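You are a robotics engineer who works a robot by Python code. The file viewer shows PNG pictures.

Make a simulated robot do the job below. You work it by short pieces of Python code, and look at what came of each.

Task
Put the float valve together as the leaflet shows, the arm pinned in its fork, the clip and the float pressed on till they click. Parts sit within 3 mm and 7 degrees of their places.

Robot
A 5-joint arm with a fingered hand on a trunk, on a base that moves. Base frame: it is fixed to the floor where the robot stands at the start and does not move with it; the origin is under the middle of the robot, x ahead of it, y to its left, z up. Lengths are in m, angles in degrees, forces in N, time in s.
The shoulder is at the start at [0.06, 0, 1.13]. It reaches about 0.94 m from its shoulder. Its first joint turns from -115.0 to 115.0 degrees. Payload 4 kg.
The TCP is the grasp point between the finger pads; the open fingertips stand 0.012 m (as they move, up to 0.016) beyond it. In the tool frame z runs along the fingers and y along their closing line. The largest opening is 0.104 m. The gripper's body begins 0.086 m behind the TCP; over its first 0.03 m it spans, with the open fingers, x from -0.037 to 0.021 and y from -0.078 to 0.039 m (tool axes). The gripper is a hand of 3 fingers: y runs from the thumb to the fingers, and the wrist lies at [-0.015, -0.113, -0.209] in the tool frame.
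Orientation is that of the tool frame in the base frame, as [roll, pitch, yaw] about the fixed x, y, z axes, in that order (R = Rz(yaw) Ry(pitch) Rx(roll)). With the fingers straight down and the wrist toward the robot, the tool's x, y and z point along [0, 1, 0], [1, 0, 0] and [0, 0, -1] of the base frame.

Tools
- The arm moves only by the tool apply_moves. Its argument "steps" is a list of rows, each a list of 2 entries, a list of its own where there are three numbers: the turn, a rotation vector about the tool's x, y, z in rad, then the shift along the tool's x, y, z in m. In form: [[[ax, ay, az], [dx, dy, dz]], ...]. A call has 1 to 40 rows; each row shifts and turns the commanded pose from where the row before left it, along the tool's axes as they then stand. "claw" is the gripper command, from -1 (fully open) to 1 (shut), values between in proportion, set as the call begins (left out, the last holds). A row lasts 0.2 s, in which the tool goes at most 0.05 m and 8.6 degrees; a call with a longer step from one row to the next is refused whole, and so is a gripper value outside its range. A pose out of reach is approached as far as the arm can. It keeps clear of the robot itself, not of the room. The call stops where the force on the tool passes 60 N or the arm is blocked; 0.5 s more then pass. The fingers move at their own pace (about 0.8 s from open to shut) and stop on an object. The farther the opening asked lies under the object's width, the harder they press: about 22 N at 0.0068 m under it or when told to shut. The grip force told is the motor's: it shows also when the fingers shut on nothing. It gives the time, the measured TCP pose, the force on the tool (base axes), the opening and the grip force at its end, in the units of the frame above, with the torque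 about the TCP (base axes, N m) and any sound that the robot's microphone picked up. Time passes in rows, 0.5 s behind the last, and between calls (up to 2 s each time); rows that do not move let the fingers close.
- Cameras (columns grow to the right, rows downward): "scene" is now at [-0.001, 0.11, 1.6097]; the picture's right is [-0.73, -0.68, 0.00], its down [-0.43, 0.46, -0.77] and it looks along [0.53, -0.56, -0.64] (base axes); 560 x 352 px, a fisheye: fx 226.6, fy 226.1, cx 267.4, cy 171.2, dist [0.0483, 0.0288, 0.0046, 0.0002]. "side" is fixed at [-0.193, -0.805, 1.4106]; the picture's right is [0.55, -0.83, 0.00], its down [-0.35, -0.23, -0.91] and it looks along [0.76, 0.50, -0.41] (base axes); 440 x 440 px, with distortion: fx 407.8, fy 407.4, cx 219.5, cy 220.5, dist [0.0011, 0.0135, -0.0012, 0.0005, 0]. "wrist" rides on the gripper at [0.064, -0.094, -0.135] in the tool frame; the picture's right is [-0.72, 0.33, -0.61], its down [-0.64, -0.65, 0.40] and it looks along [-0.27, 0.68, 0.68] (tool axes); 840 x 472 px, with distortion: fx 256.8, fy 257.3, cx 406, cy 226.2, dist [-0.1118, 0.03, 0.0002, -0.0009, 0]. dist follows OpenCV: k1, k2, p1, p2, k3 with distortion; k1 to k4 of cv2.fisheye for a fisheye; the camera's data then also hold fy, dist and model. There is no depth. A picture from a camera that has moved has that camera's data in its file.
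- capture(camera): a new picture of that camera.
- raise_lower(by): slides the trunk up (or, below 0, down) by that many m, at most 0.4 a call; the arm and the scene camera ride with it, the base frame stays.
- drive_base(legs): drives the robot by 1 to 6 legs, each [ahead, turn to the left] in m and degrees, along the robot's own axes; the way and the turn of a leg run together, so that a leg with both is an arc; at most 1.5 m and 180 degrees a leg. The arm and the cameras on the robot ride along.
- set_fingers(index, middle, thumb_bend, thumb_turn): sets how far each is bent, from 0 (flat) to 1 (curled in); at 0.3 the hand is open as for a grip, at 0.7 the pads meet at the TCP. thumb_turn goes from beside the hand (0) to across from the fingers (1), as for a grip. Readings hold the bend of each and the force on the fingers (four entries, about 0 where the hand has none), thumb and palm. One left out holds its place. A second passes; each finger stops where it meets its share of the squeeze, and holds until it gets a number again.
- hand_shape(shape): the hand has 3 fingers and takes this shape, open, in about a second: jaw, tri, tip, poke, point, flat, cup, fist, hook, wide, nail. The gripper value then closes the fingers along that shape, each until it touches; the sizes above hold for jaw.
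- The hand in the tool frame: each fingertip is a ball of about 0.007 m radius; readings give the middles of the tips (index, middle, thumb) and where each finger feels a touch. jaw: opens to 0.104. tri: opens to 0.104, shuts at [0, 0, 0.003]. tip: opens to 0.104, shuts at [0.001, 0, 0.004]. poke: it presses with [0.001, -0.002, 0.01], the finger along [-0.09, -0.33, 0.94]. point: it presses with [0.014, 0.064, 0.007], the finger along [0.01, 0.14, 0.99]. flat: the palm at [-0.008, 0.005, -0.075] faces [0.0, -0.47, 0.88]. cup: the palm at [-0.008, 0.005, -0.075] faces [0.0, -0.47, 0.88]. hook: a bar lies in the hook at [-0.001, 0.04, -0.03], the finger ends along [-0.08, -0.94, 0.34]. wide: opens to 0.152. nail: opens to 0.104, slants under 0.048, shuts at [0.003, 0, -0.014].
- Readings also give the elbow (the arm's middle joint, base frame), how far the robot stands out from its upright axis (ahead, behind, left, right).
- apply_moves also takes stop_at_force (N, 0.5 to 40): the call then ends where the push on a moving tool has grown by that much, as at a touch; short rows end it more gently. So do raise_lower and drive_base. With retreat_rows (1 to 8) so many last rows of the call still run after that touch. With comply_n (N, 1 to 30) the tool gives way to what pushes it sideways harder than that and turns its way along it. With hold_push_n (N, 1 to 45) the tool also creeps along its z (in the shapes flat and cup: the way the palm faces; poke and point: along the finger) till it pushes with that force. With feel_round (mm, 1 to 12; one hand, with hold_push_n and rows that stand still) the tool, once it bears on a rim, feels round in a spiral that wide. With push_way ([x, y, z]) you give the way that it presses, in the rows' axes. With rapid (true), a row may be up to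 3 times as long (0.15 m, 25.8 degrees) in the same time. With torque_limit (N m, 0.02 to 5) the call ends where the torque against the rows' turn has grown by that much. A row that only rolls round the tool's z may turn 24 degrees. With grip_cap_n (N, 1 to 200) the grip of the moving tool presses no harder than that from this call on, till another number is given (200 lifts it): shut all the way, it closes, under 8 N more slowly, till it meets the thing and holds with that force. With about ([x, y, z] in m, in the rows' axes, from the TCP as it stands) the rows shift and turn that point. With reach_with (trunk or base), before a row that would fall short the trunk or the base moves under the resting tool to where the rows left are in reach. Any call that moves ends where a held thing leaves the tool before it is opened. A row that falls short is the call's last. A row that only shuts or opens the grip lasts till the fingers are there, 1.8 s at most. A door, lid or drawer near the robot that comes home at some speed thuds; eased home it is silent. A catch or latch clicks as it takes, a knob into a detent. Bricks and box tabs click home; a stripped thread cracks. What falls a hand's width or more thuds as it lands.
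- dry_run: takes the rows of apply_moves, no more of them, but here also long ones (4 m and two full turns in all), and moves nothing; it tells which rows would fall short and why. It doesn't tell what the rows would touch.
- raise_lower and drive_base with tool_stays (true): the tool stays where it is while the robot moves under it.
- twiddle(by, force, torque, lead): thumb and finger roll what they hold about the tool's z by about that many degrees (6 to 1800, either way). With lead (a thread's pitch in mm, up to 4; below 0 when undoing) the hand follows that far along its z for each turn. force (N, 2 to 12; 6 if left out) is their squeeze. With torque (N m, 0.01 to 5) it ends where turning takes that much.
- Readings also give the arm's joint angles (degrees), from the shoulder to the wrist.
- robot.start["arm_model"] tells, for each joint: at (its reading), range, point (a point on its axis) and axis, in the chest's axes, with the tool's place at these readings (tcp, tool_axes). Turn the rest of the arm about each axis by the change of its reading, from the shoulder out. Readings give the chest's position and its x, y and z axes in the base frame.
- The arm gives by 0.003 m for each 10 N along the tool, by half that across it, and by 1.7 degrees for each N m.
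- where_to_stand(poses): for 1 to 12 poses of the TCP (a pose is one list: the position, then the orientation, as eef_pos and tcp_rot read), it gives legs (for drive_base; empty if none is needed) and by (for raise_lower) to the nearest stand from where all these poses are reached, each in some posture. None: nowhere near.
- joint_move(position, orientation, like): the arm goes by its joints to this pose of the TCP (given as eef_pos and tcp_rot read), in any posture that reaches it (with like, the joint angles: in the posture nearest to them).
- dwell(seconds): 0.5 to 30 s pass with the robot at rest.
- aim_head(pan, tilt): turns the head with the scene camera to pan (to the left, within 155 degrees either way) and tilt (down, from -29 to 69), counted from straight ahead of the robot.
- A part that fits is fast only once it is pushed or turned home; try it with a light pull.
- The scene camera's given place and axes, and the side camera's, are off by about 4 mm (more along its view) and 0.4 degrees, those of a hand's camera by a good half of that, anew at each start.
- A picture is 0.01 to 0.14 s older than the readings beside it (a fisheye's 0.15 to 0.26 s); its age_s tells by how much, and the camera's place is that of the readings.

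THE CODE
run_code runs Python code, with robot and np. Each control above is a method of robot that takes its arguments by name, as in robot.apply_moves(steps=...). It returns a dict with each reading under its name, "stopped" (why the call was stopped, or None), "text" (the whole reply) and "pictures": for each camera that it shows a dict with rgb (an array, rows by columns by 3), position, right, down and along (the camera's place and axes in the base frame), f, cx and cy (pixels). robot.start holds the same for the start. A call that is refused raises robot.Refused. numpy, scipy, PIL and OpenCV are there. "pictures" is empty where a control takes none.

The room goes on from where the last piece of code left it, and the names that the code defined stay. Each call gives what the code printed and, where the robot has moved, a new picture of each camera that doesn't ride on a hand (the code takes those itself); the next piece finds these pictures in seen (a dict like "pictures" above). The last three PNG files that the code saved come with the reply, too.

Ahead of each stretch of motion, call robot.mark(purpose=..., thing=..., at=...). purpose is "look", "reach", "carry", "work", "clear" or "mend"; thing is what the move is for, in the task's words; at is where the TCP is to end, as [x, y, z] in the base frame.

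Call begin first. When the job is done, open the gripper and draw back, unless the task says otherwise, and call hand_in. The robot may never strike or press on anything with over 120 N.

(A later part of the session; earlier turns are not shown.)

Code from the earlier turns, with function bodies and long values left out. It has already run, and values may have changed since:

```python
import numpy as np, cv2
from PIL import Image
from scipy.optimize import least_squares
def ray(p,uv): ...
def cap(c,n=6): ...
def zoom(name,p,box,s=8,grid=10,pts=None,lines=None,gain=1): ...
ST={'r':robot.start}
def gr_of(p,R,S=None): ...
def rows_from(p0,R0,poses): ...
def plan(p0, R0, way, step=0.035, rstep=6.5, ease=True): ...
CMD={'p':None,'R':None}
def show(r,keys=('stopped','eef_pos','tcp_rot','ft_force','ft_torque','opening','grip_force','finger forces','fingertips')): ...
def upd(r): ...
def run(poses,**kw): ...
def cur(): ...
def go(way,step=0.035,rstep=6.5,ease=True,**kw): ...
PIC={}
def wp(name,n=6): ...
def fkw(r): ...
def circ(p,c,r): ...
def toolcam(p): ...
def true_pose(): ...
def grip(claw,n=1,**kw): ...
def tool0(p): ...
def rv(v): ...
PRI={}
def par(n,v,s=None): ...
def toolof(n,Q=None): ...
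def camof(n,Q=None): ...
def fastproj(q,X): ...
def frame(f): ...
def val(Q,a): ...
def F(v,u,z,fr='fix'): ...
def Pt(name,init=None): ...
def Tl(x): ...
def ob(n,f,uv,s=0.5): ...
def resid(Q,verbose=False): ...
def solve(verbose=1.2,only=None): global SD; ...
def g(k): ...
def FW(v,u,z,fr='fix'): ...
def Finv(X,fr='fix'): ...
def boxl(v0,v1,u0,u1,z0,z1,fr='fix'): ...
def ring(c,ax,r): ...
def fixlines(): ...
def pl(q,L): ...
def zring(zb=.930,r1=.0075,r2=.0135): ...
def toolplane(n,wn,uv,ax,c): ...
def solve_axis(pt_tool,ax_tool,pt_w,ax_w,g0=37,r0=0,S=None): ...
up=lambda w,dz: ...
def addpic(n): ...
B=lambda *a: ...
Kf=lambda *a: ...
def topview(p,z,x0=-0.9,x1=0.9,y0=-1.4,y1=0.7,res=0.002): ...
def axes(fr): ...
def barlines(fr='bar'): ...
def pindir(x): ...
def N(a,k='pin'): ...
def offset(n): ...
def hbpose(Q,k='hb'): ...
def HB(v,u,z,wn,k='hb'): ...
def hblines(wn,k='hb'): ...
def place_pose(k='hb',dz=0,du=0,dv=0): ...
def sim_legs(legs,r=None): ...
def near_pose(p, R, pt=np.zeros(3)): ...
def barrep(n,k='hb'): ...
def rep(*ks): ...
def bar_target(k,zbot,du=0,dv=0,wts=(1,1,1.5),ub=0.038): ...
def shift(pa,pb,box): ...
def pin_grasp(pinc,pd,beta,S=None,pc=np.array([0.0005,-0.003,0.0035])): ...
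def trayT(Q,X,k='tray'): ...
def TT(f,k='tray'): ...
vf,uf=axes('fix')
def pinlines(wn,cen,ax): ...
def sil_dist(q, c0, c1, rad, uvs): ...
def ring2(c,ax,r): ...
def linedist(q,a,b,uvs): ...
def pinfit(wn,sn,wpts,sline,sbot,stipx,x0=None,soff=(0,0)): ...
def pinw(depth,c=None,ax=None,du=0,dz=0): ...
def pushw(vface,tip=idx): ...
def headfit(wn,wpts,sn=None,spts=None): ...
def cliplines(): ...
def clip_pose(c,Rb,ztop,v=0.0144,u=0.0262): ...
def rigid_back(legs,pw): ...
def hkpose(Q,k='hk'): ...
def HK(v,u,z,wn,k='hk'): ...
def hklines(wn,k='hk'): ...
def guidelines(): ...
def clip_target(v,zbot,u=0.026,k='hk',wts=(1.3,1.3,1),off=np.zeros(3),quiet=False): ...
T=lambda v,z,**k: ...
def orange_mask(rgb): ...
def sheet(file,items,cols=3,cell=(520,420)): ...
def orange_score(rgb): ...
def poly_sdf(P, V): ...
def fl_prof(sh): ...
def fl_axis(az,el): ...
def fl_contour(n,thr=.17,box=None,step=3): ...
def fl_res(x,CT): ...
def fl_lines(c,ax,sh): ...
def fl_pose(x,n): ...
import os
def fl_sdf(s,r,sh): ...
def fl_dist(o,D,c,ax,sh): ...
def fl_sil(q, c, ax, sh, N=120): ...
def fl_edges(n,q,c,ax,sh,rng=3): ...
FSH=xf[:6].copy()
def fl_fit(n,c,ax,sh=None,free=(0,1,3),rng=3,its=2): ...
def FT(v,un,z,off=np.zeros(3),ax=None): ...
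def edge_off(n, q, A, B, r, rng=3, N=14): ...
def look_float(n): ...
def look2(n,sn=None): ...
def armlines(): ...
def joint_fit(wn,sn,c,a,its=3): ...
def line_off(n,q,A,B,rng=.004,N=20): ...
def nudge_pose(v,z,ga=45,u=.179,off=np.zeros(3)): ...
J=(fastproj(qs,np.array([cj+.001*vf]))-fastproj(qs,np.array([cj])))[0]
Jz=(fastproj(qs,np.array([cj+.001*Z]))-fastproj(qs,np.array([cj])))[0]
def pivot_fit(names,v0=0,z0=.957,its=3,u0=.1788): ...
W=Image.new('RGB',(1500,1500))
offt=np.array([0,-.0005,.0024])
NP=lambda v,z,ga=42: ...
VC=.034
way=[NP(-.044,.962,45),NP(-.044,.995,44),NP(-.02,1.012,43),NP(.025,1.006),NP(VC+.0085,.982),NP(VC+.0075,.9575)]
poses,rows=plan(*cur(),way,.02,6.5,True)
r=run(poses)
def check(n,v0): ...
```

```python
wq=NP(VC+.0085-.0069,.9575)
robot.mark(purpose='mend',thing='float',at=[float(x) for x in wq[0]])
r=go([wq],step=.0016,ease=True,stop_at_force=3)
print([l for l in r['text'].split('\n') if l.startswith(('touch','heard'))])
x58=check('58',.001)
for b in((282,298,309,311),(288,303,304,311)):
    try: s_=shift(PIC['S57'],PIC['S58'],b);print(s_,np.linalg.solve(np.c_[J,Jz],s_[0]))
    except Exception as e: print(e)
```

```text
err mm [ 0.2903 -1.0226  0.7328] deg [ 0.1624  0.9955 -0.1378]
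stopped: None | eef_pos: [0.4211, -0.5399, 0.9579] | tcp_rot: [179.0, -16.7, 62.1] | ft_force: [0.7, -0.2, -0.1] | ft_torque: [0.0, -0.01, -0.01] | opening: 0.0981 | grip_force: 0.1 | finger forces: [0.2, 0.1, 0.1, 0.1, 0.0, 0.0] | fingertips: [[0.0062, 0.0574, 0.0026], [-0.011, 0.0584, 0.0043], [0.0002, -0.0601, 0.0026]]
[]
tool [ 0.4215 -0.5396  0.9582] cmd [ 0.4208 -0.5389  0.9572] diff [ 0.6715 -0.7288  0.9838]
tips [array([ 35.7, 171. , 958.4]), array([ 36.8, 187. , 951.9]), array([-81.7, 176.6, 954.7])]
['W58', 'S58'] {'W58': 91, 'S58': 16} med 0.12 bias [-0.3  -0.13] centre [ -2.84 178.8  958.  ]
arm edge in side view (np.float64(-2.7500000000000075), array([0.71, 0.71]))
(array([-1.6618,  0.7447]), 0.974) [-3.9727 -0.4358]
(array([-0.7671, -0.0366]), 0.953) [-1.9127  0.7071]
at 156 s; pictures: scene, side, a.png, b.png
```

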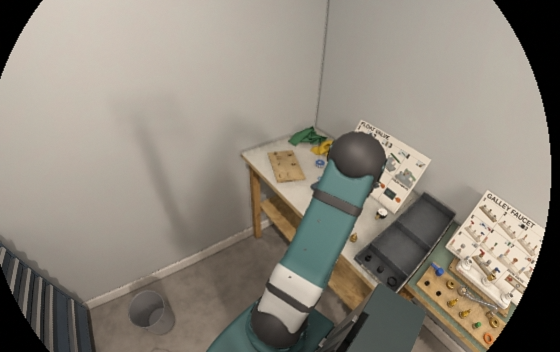

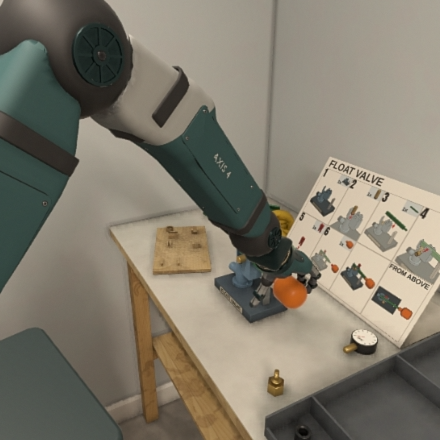

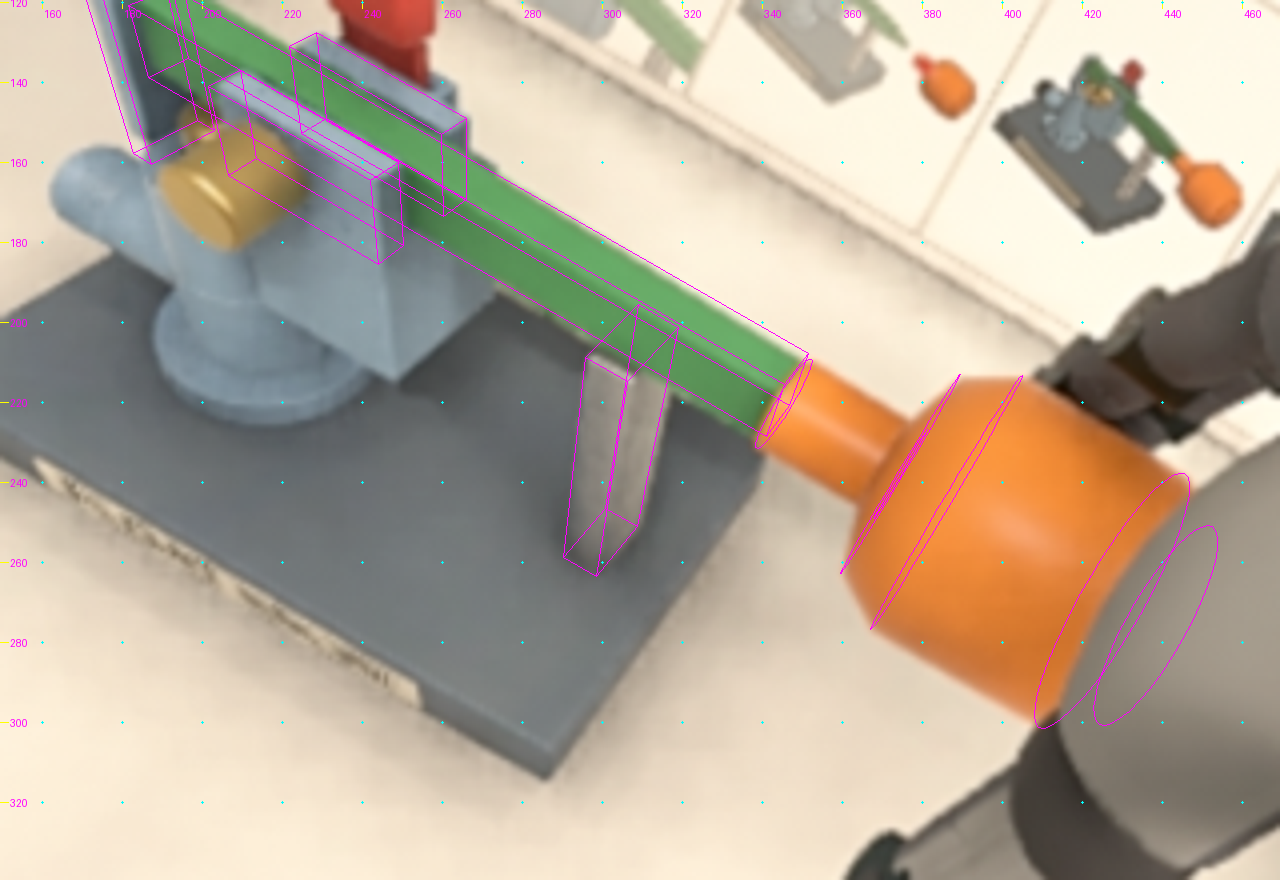

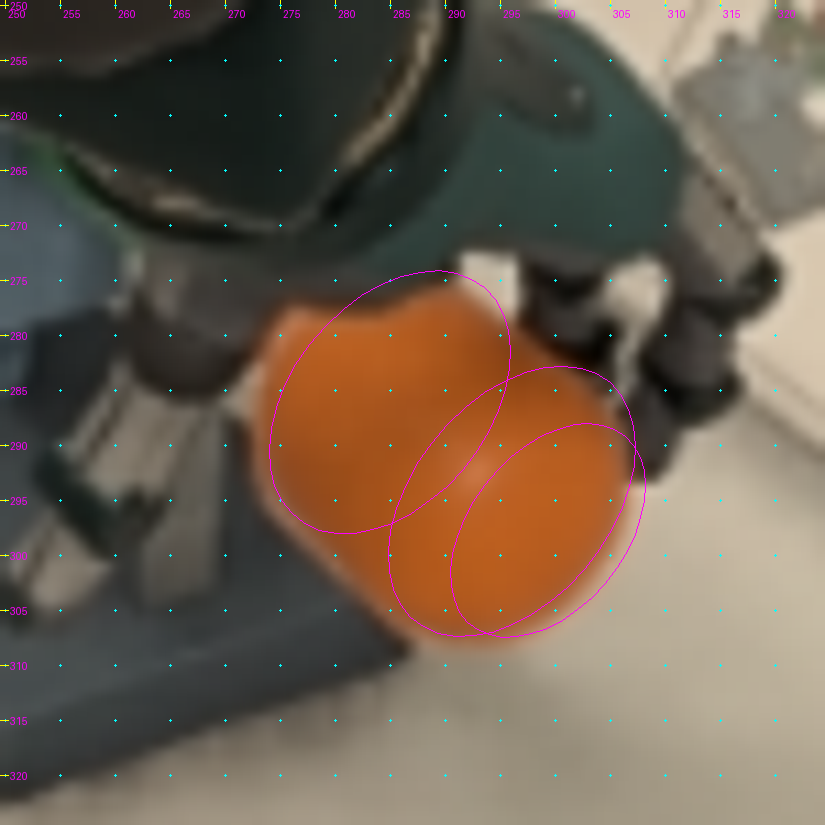

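```python
t,R=toolof('W58');print(np.array(Finv(t))*1e3,np.array(Finv(CMD['p']))*1e3)
p0,R0=cur();g0=gr_of(p0,R0)
dvv=-.0001-Finv(t)[0]+.0008     # going out, the tool ends about 0.8 mm short of the offset it had coming in
wc=NP(VC+.0085-.0069+dvv,.959);print(np.array(Finv(wc[0]))*1e3)
robot.mark(purpose='mend',thing='float',at=[float(x) for x in wc[0]])
r=go([wc],step=.008)
x59=check('59',-.003);print('tcp',np.array(Finv(toolof('W59')[0]))*1e3)
```

```text
[-21.7011 177.6016 958.151 ] [-22.6365 177.2743 957.1672]
[ -0.2419 177.2355 958.4481]
err mm [-0.4906  0.8767  1.0519] deg [ 0.262   0.8448 -0.2121]
stopped: None | eef_pos: [0.4401, -0.5485, 0.9595] | tcp_rot: [178.7, -16.3, 62.1] | ft_force: [0.0, -0.5, -0.3] | ft_torque: [0.0, 0.01, -0.03] | opening: 0.0981 | grip_force: 0.0 | finger forces: [0.0, 0.0, 0.1, 0.1, 0.0, 0.1] | fingertips: [[0.0062, 0.0574, 0.0026], [-0.011, 0.0584, 0.0043], [0.0002, -0.0601, 0.0026]]
tool [ 0.4412 -0.5489  0.9597] cmd [ 0.4406 -0.5494  0.9584] diff [0.5932 0.4494 1.2508]
tips [array([ 57.5, 170.1, 960.2]), array([ 58.6, 186.1, 953.8]), array([-60. , 175.4, 955.9])]
['W59', 'S59'] {'W59': 96, 'S59': 26} med 0.13 bias [-0.13 -0.18] centre [ -3.5  178.78 957.67]
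arm edge in side view (np.float64(-1.500000000000015), array([0.71, 0.71]))
tcp [  0.0702 176.5599 959.699 ]
at 157 s; pictures: scene, side, a.png, b.png
```

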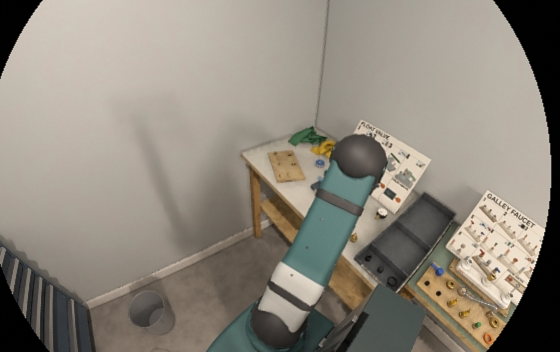

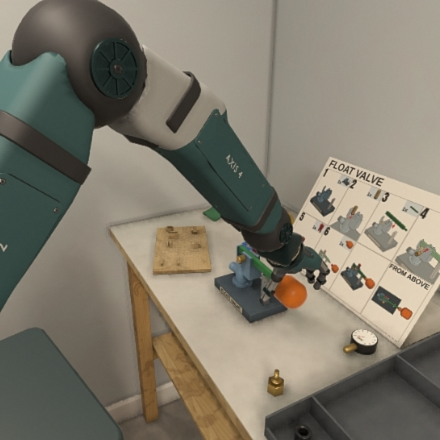

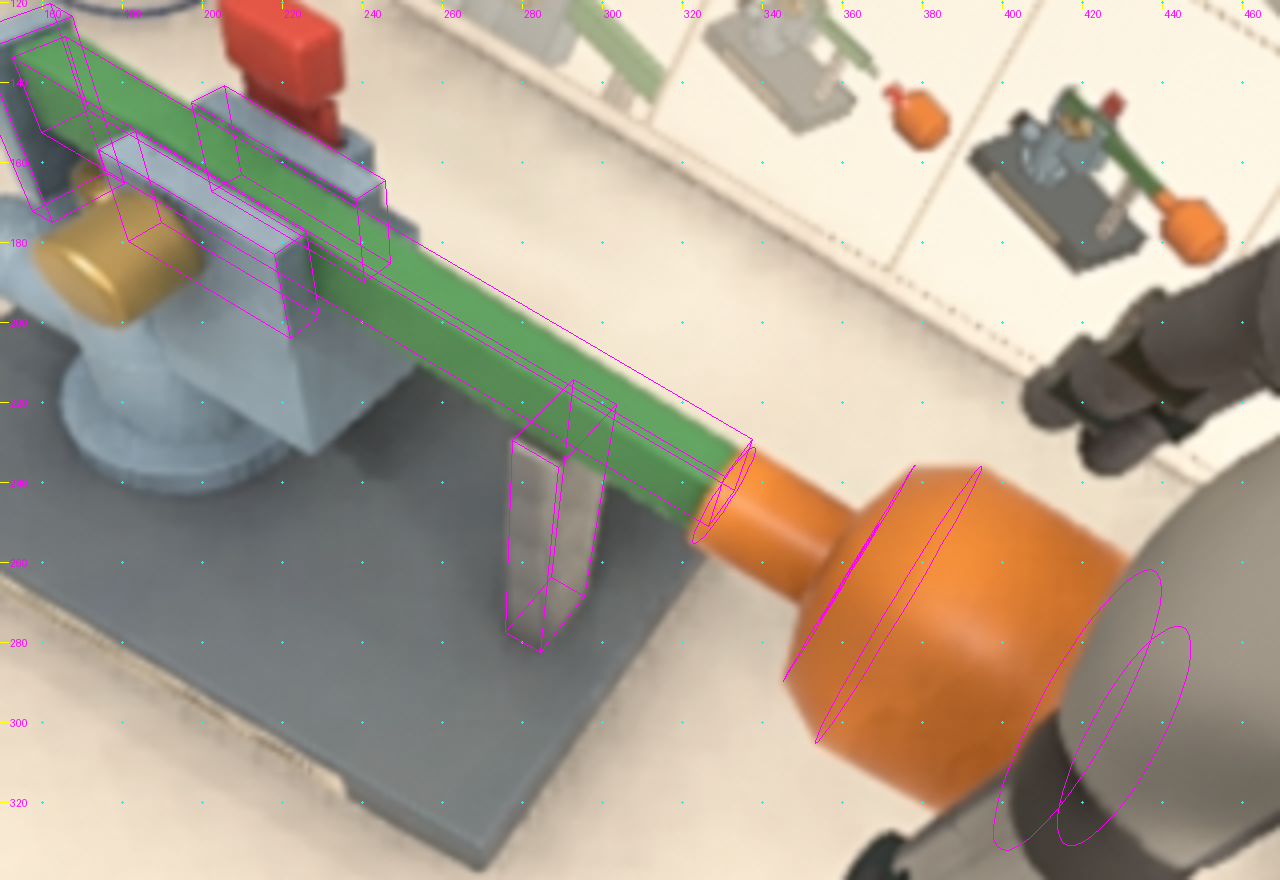

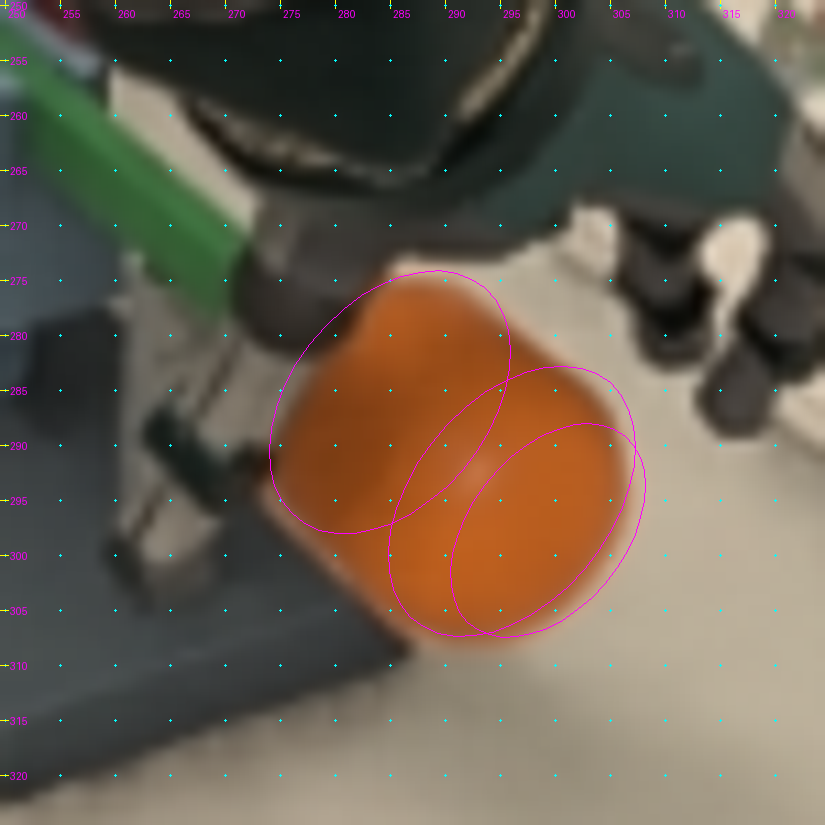

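```python
robot.mark(purpose='mend',thing='float',at=[float(x) for x in wc[0]])
r=grip(1-2*.0555/.104,n=1,grip_cap_n=5)
print([l for l in r['text'].split('\n') if l.startswith(('touch','heard'))])
x60=check('60',-.001);print('tcp',np.array(Finv(toolof('W60')[0]))*1e3)
```

```text
stopped: None | eef_pos: [0.4398, -0.5485, 0.9594] | tcp_rot: [178.7, -16.3, 62.1] | ft_force: [-0.6, 0.5, 0.0] | ft_torque: [0.01, 0.01, 0.01] | opening: 0.0545 | grip_force: 0.1 | finger forces: [0.0, 0.1, 0.0, 0.0, 0.0, 0.0] | fingertips: [[0.0062, 0.0344, 0.0039], [-0.0116, 0.035, 0.0041], [-0.0004, -0.0366, 0.003]]
[]
tool [ 0.4408 -0.5489  0.9596] cmd [ 0.4406 -0.5494  0.9584] diff [0.2408 0.4345 1.1322]
tips [array([ 34.2, 169.8, 958.4]), array([ 34.9, 186.8, 953.2]), array([-36.8, 176.2, 955.8])]
['W60', 'S60'] {'W60': 72, 'S60': 18} med 0.18 bias [-0.17 -0.06] centre [ -1.49 178.19 957.19]
arm edge in side view (np.float64(-1.350000000000016), array([0.71, 0.71]))
tcp [ -0.2338 176.7388 959.5803]
at 158 s; pictures: scene, side, a.png, b.png
```

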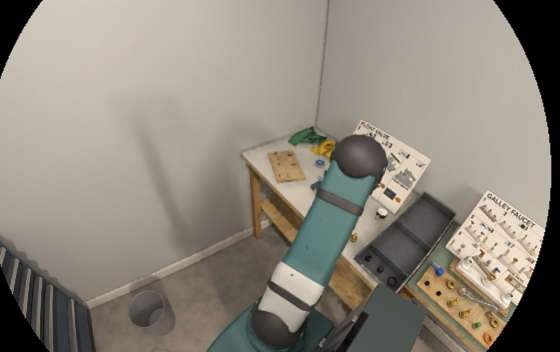

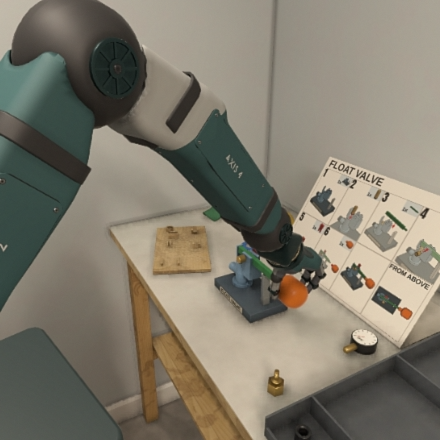

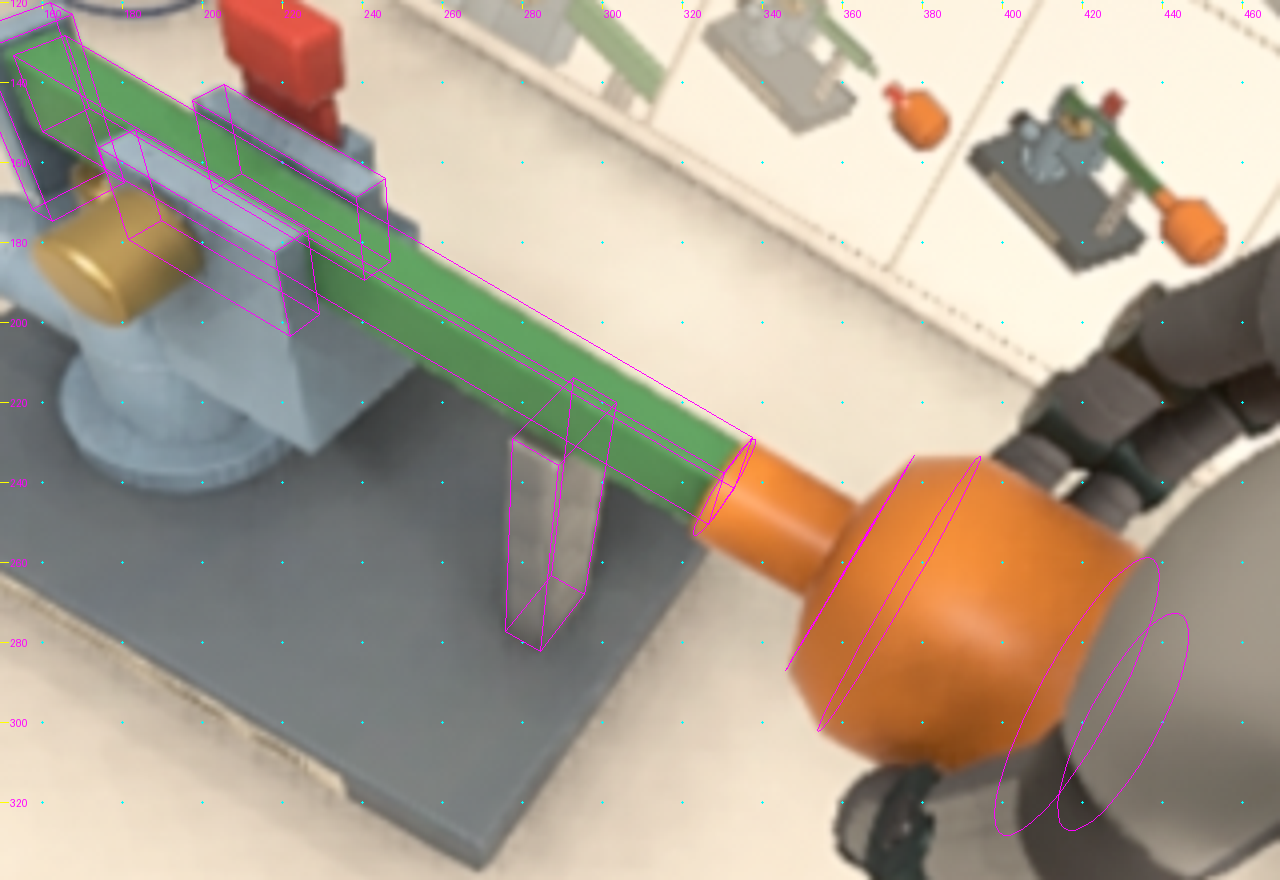

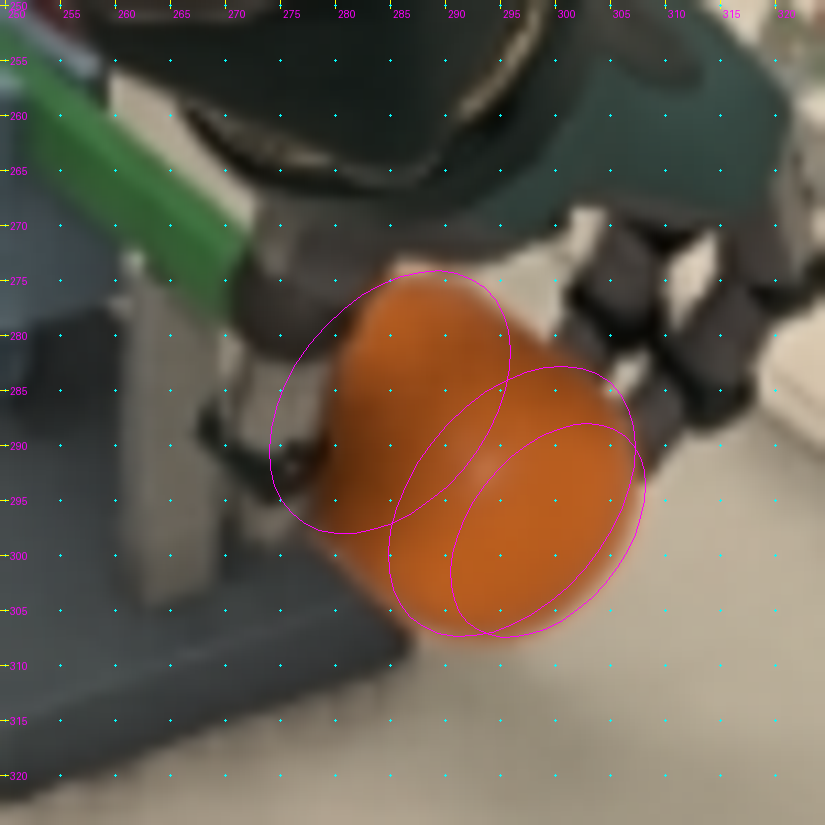

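```python
wd=NP(VC+.0085-.0069+dvv+.0013,.959)
robot.mark(purpose='mend',thing='float',at=[float(x) for x in wd[0]])
r=go([wd],step=.0007,ease=False)
print([l for l in r['text'].split('\n') if l.startswith(('touch','heard'))])
x61=check('61',0);print('tcp',np.array(Finv(toolof('W61')[0]))*1e3)
```

```text
err mm [0.4615 0.386  0.4639] deg [ 0.2948  0.84   -0.2112]
stopped: None | eef_pos: [0.4422, -0.5496, 0.9589] | tcp_rot: [178.7, -16.3, 62.1] | ft_force: [0.2, 0.0, 0.3] | ft_torque: [0.03, -0.02, -0.01] | opening: 0.0561 | grip_force: 0.0 | finger forces: [0.0, 0.0, 0.0, 0.0, 0.0, 0.0] | fingertips: [[0.0065, 0.0356, 0.0037], [-0.0116, 0.035, 0.0041], [-0.0004, -0.0366, 0.003]]
[]
tool [ 0.4418 -0.5492  0.9585] cmd [ 0.4417 -0.55    0.9584] diff [0.0974 0.788  0.0777]
tips [array([ 36.4, 169.4, 957.6]), array([ 35.9, 186.6, 952.1]), array([-35.7, 175.9, 954.7])]
['W61', 'S61'] {'W61': 76, 'S61': 18} med 0.27 bias [-0.23  0.18] centre [ -1.81 177.52 957.3 ]
arm edge in side view (np.float64(-1.350000000000016), array([0.71, 0.71]))
tcp [  0.7731 176.4921 958.5138]
at 159 s; pictures: scene, side, a.png, b.png
```

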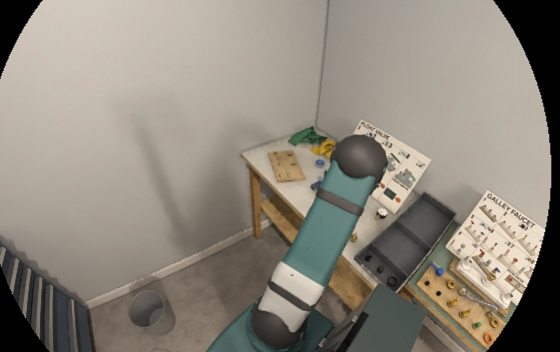

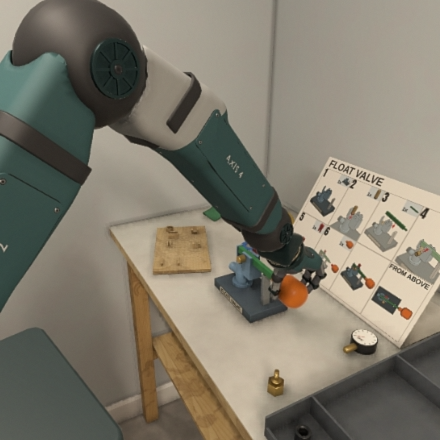

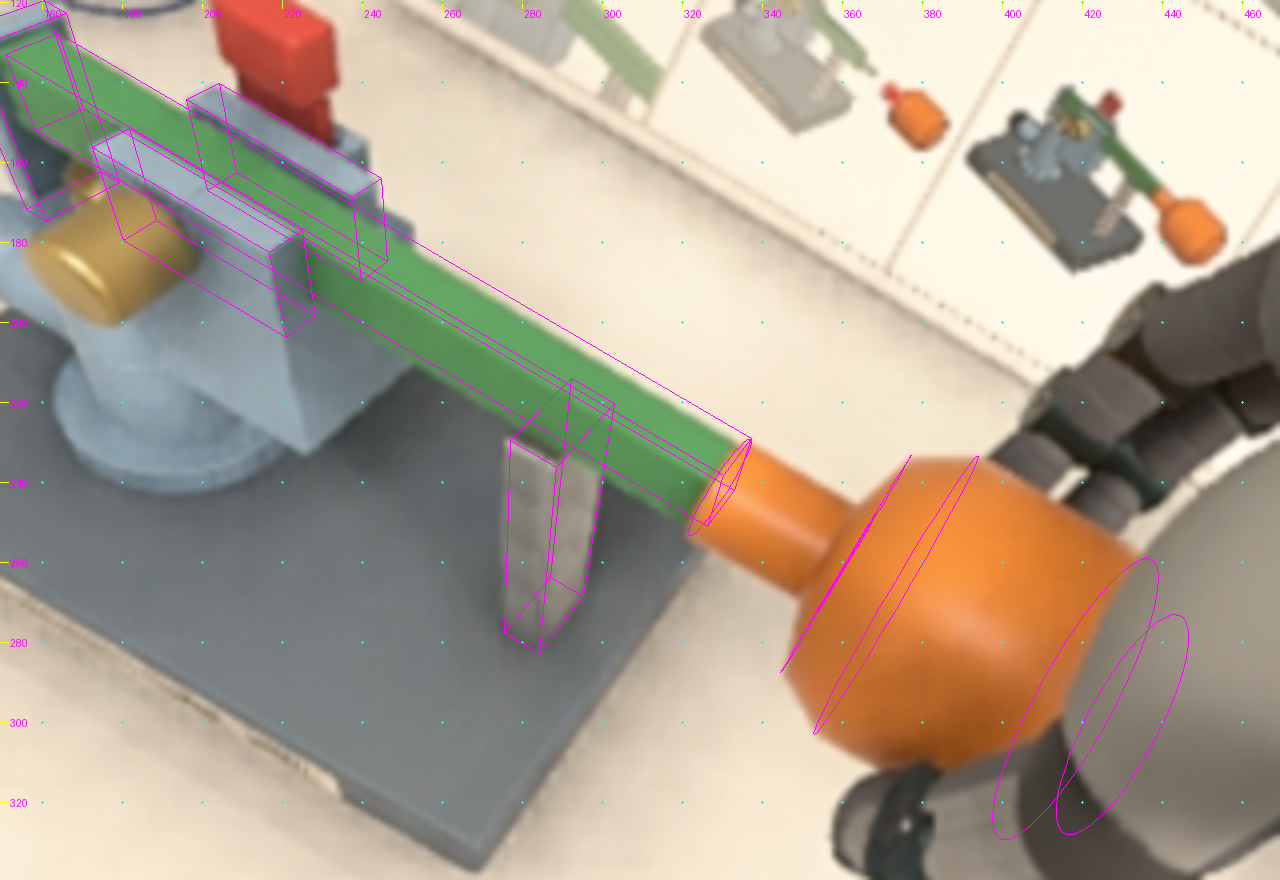

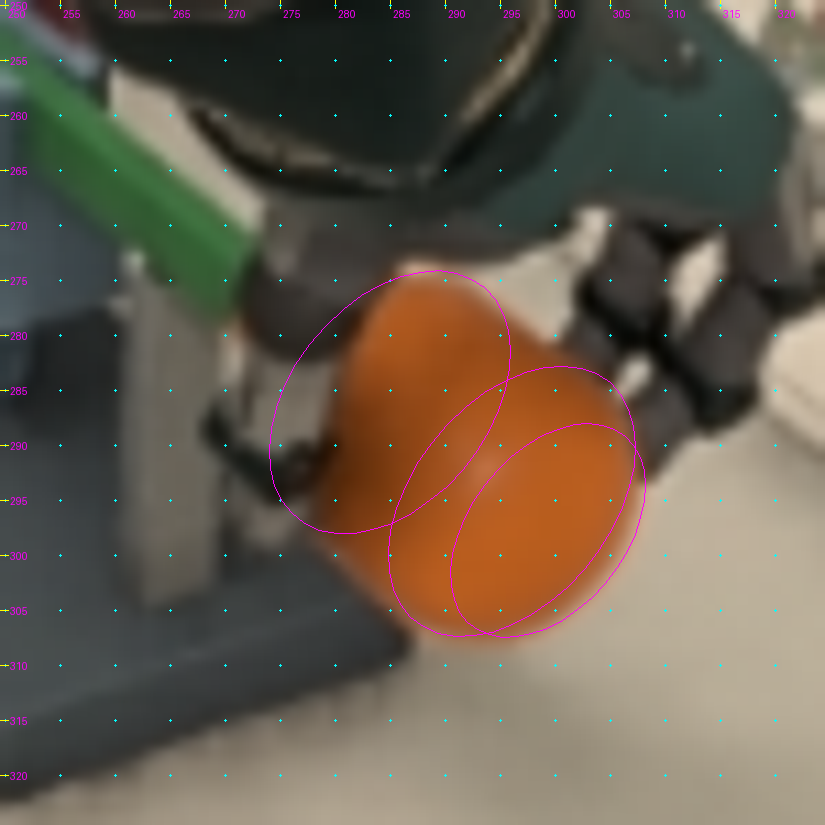

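```python
we=NP(VC+.0085-.0069+dvv+.0013+.0015,.959)
robot.mark(purpose='mend',thing='float',at=[float(x) for x in we[0]])
r=go([we],step=.0008,ease=False)
print([l for l in r['text'].split('\n') if l.startswith(('touch','heard'))])
x62=check('62',0);print('tcp',np.array(Finv(toolof('W62')[0]))*1e3)
for b in((282,298,309,311),(288,303,304,311)):
    try: s_=shift(PIC['S61'],PIC['S62'],b);print(s_,np.linalg.solve(np.c_[J,Jz],s_[0]))
    except Exception as e: print(e)
```

```text
err mm [ 0.1369 -1.2108  0.3778] deg [ 0.3325  0.8344 -0.2102]
stopped: None | eef_pos: [0.4432, -0.5519, 0.9588] | tcp_rot: [178.7, -16.3, 62.1] | ft_force: [0.2, 0.0, 0.1] | ft_torque: [0.02, 0.01, 0.02] | opening: 0.0557 | grip_force: 0.0 | finger forces: [0.0, 0.0, 0.1, 0.0, 0.2, 0.1] | fingertips: [[0.0065, 0.0356, 0.0037], [-0.0116, 0.035, 0.0041], [-0.0004, -0.0366, 0.003]]
[]
tool [ 0.443  -0.5512  0.959 ] cmd [ 0.4431 -0.5507  0.9584] diff [-0.0647 -0.4706  0.5492]
tips [array([ 38.4, 170.5, 958.1]), array([ 37.8, 187.8, 952.6]), array([-33.8, 177.1, 955.1])]
['W62', 'S62'] {'W62': 73, 'S62': 19} med 0.17 bias [-0.29 -0.33] centre [ -0.1  179.16 957.69]
arm edge in side view (np.float64(-1.1500000000000172), array([0.71, 0.71]))
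tcp [  2.7217 177.6766 958.9715]
(array([ 0.2869, -0.2024]), 0.999) [0.6706 0.2516]
(array([ 0.4434, -0.2294]), 0.996) [1.0535 0.1897]
at 159 s; pictures: scene, side, a.png, b.png
```

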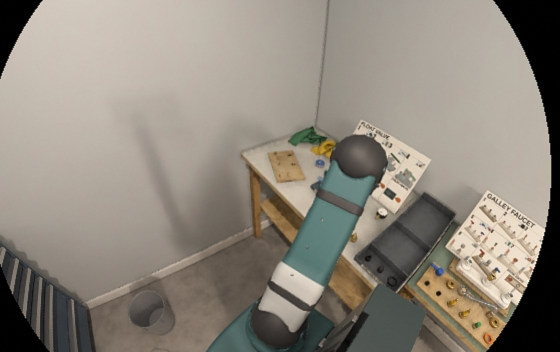

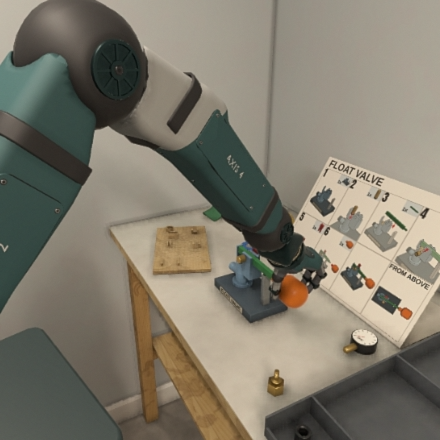

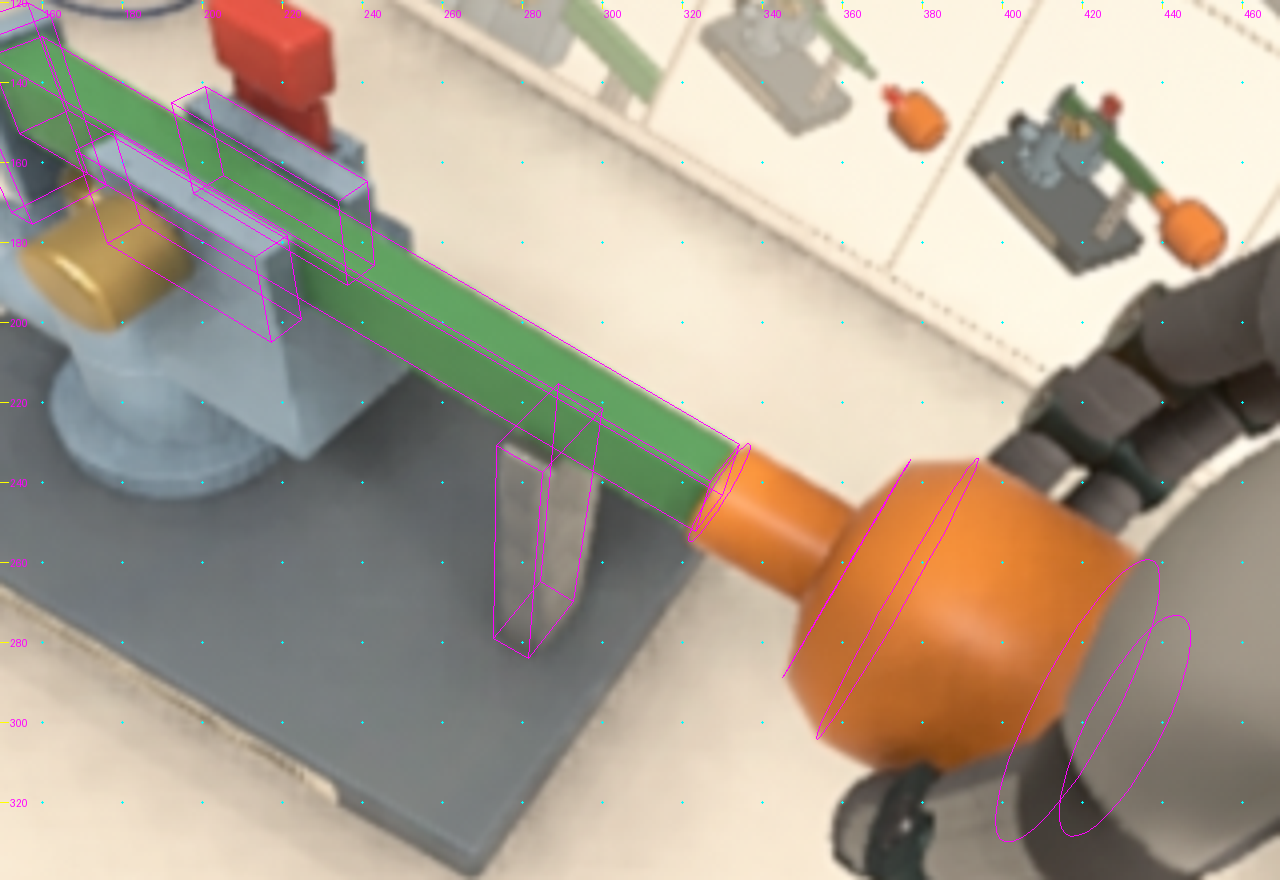

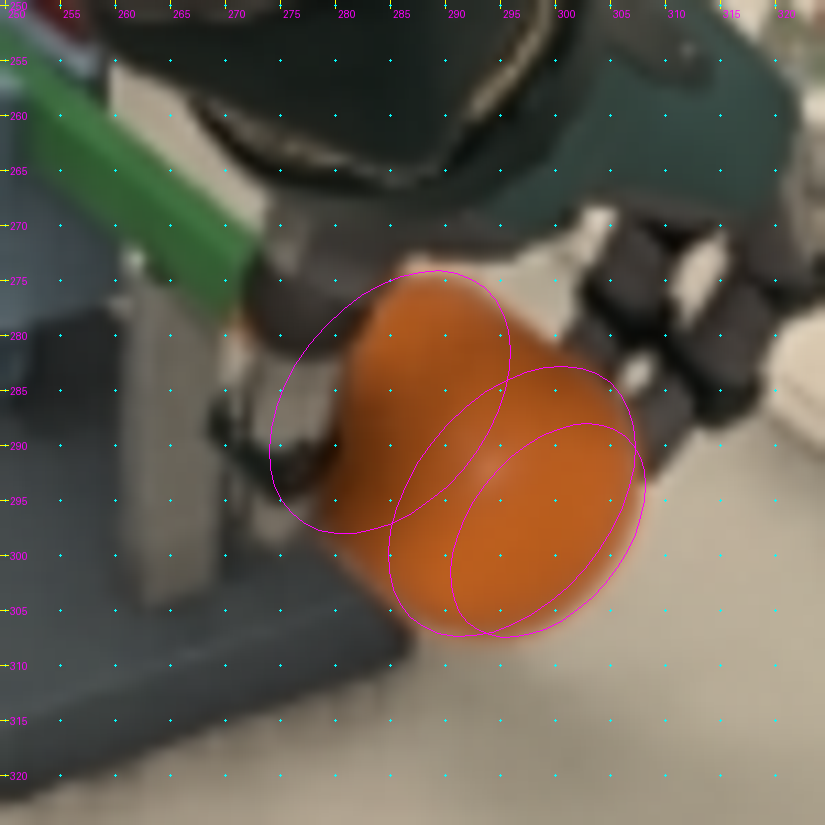

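```python
pz=cur()
wa=(we[0]+np.array([0,0,.055]),we[1],we[2]);wb=(we[0]-.10*vf+np.array([0,0,.125]),34,we[2]-2)
poses,rows=plan(*pz,[wa,wb],.025,6.5,True)
robot.mark(purpose='clear',thing='float',at=[float(x) for x in wb[0]])
r=run([pz,pz]+poses,claw=-1)
print([l for l in r['text'].split('\n') if l.startswith(('touch','heard'))])
addpic('W63');PRI['eW63']=PRI['eW30'];PIC['S63']=cap('side',8)
x63=pivot_fit(['W63','S63'],0)
for nm,b in(('clip',(250,238,262,255)),('pin',(234,252,248,265)),('arm mid',(252,256,268,272)),('base',(212,272,262,325))):
    try: print(nm,shift(PIC['S40'],PIC['S63'],b))
    except Exception as e: print(nm,e)
print('arm edge',line_off('S63',camof('S63'),FW(.0045,.075,.9666),FW(.0045,.105,.9666)))
q=camof('W63');L=pl(q,fixlines()+armlines()+fl_lines(FW(0,.1788,.9573),-uf,FSH));P_=np.vstack(L);lo=P_.min(0)-25;hi=P_.max(0)+25
zoom('a.png',PIC['W63'],(lo[0],lo[1],hi[0],hi[1]),s=6,grid=0,lines=L,gain=1.2)
zoom('b.png',PIC['W63'],(0,0,840,472),s=1.7,grid=0)
W=Image.new('RGB',(1760,880));W.paste(Image.fromarray(PIC['S0']['rgb']).resize((880,880),Image.BICUBIC),(0,0));W.paste(Image.fromarray(PIC['S63']['rgb']).resize((880,880),Image.BICUBIC),(880,0));W.save('c.png')
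```

```text
err mm [ 0.1843 -0.2469  1.8778] deg [ 0.1634  0.8348 -0.1141]
stopped: None | eef_pos: [0.355, -0.5039, 1.0853] | tcp_rot: [-174.0, -12.4, 65.7] | ft_force: [0.6, -0.1, 0.0] | ft_torque: [0.02, 0.0, 0.02] | opening: 0.1014 | grip_force: 0.1 | finger forces: [0.0, 0.1, 0.1, 0.0, 0.0, 0.0] | fingertips: [[0.0061, 0.0592, 0.0029], [-0.0111, 0.0592, 0.0044], [-0.0005, -0.0589, 0.0021]]
[]
tool [ 0.3556 -0.5036  1.0855] cmd [ 0.3548 -0.5037  1.0834] diff [0.7749 0.0868 2.117 ]
['W63', 'S63'] {'W63': 84, 'S63': 40} med 0.15 bias [-0.07 -0.14] centre [  0.38 177.59 955.98]
clip (array([0.0439, 0.1248]), 0.992)
pin (array([-0.0112, -0.0551]), 0.982)
arm mid (array([0.107, 0.381]), 0.994)
base (array([0.0808, 0.0589]), 0.998)
arm edge (np.float64(-1.1000000000000176), array([0.71, 0.71]))
at 163 s; pictures: scene, side, a.png, b.png, c.png
```

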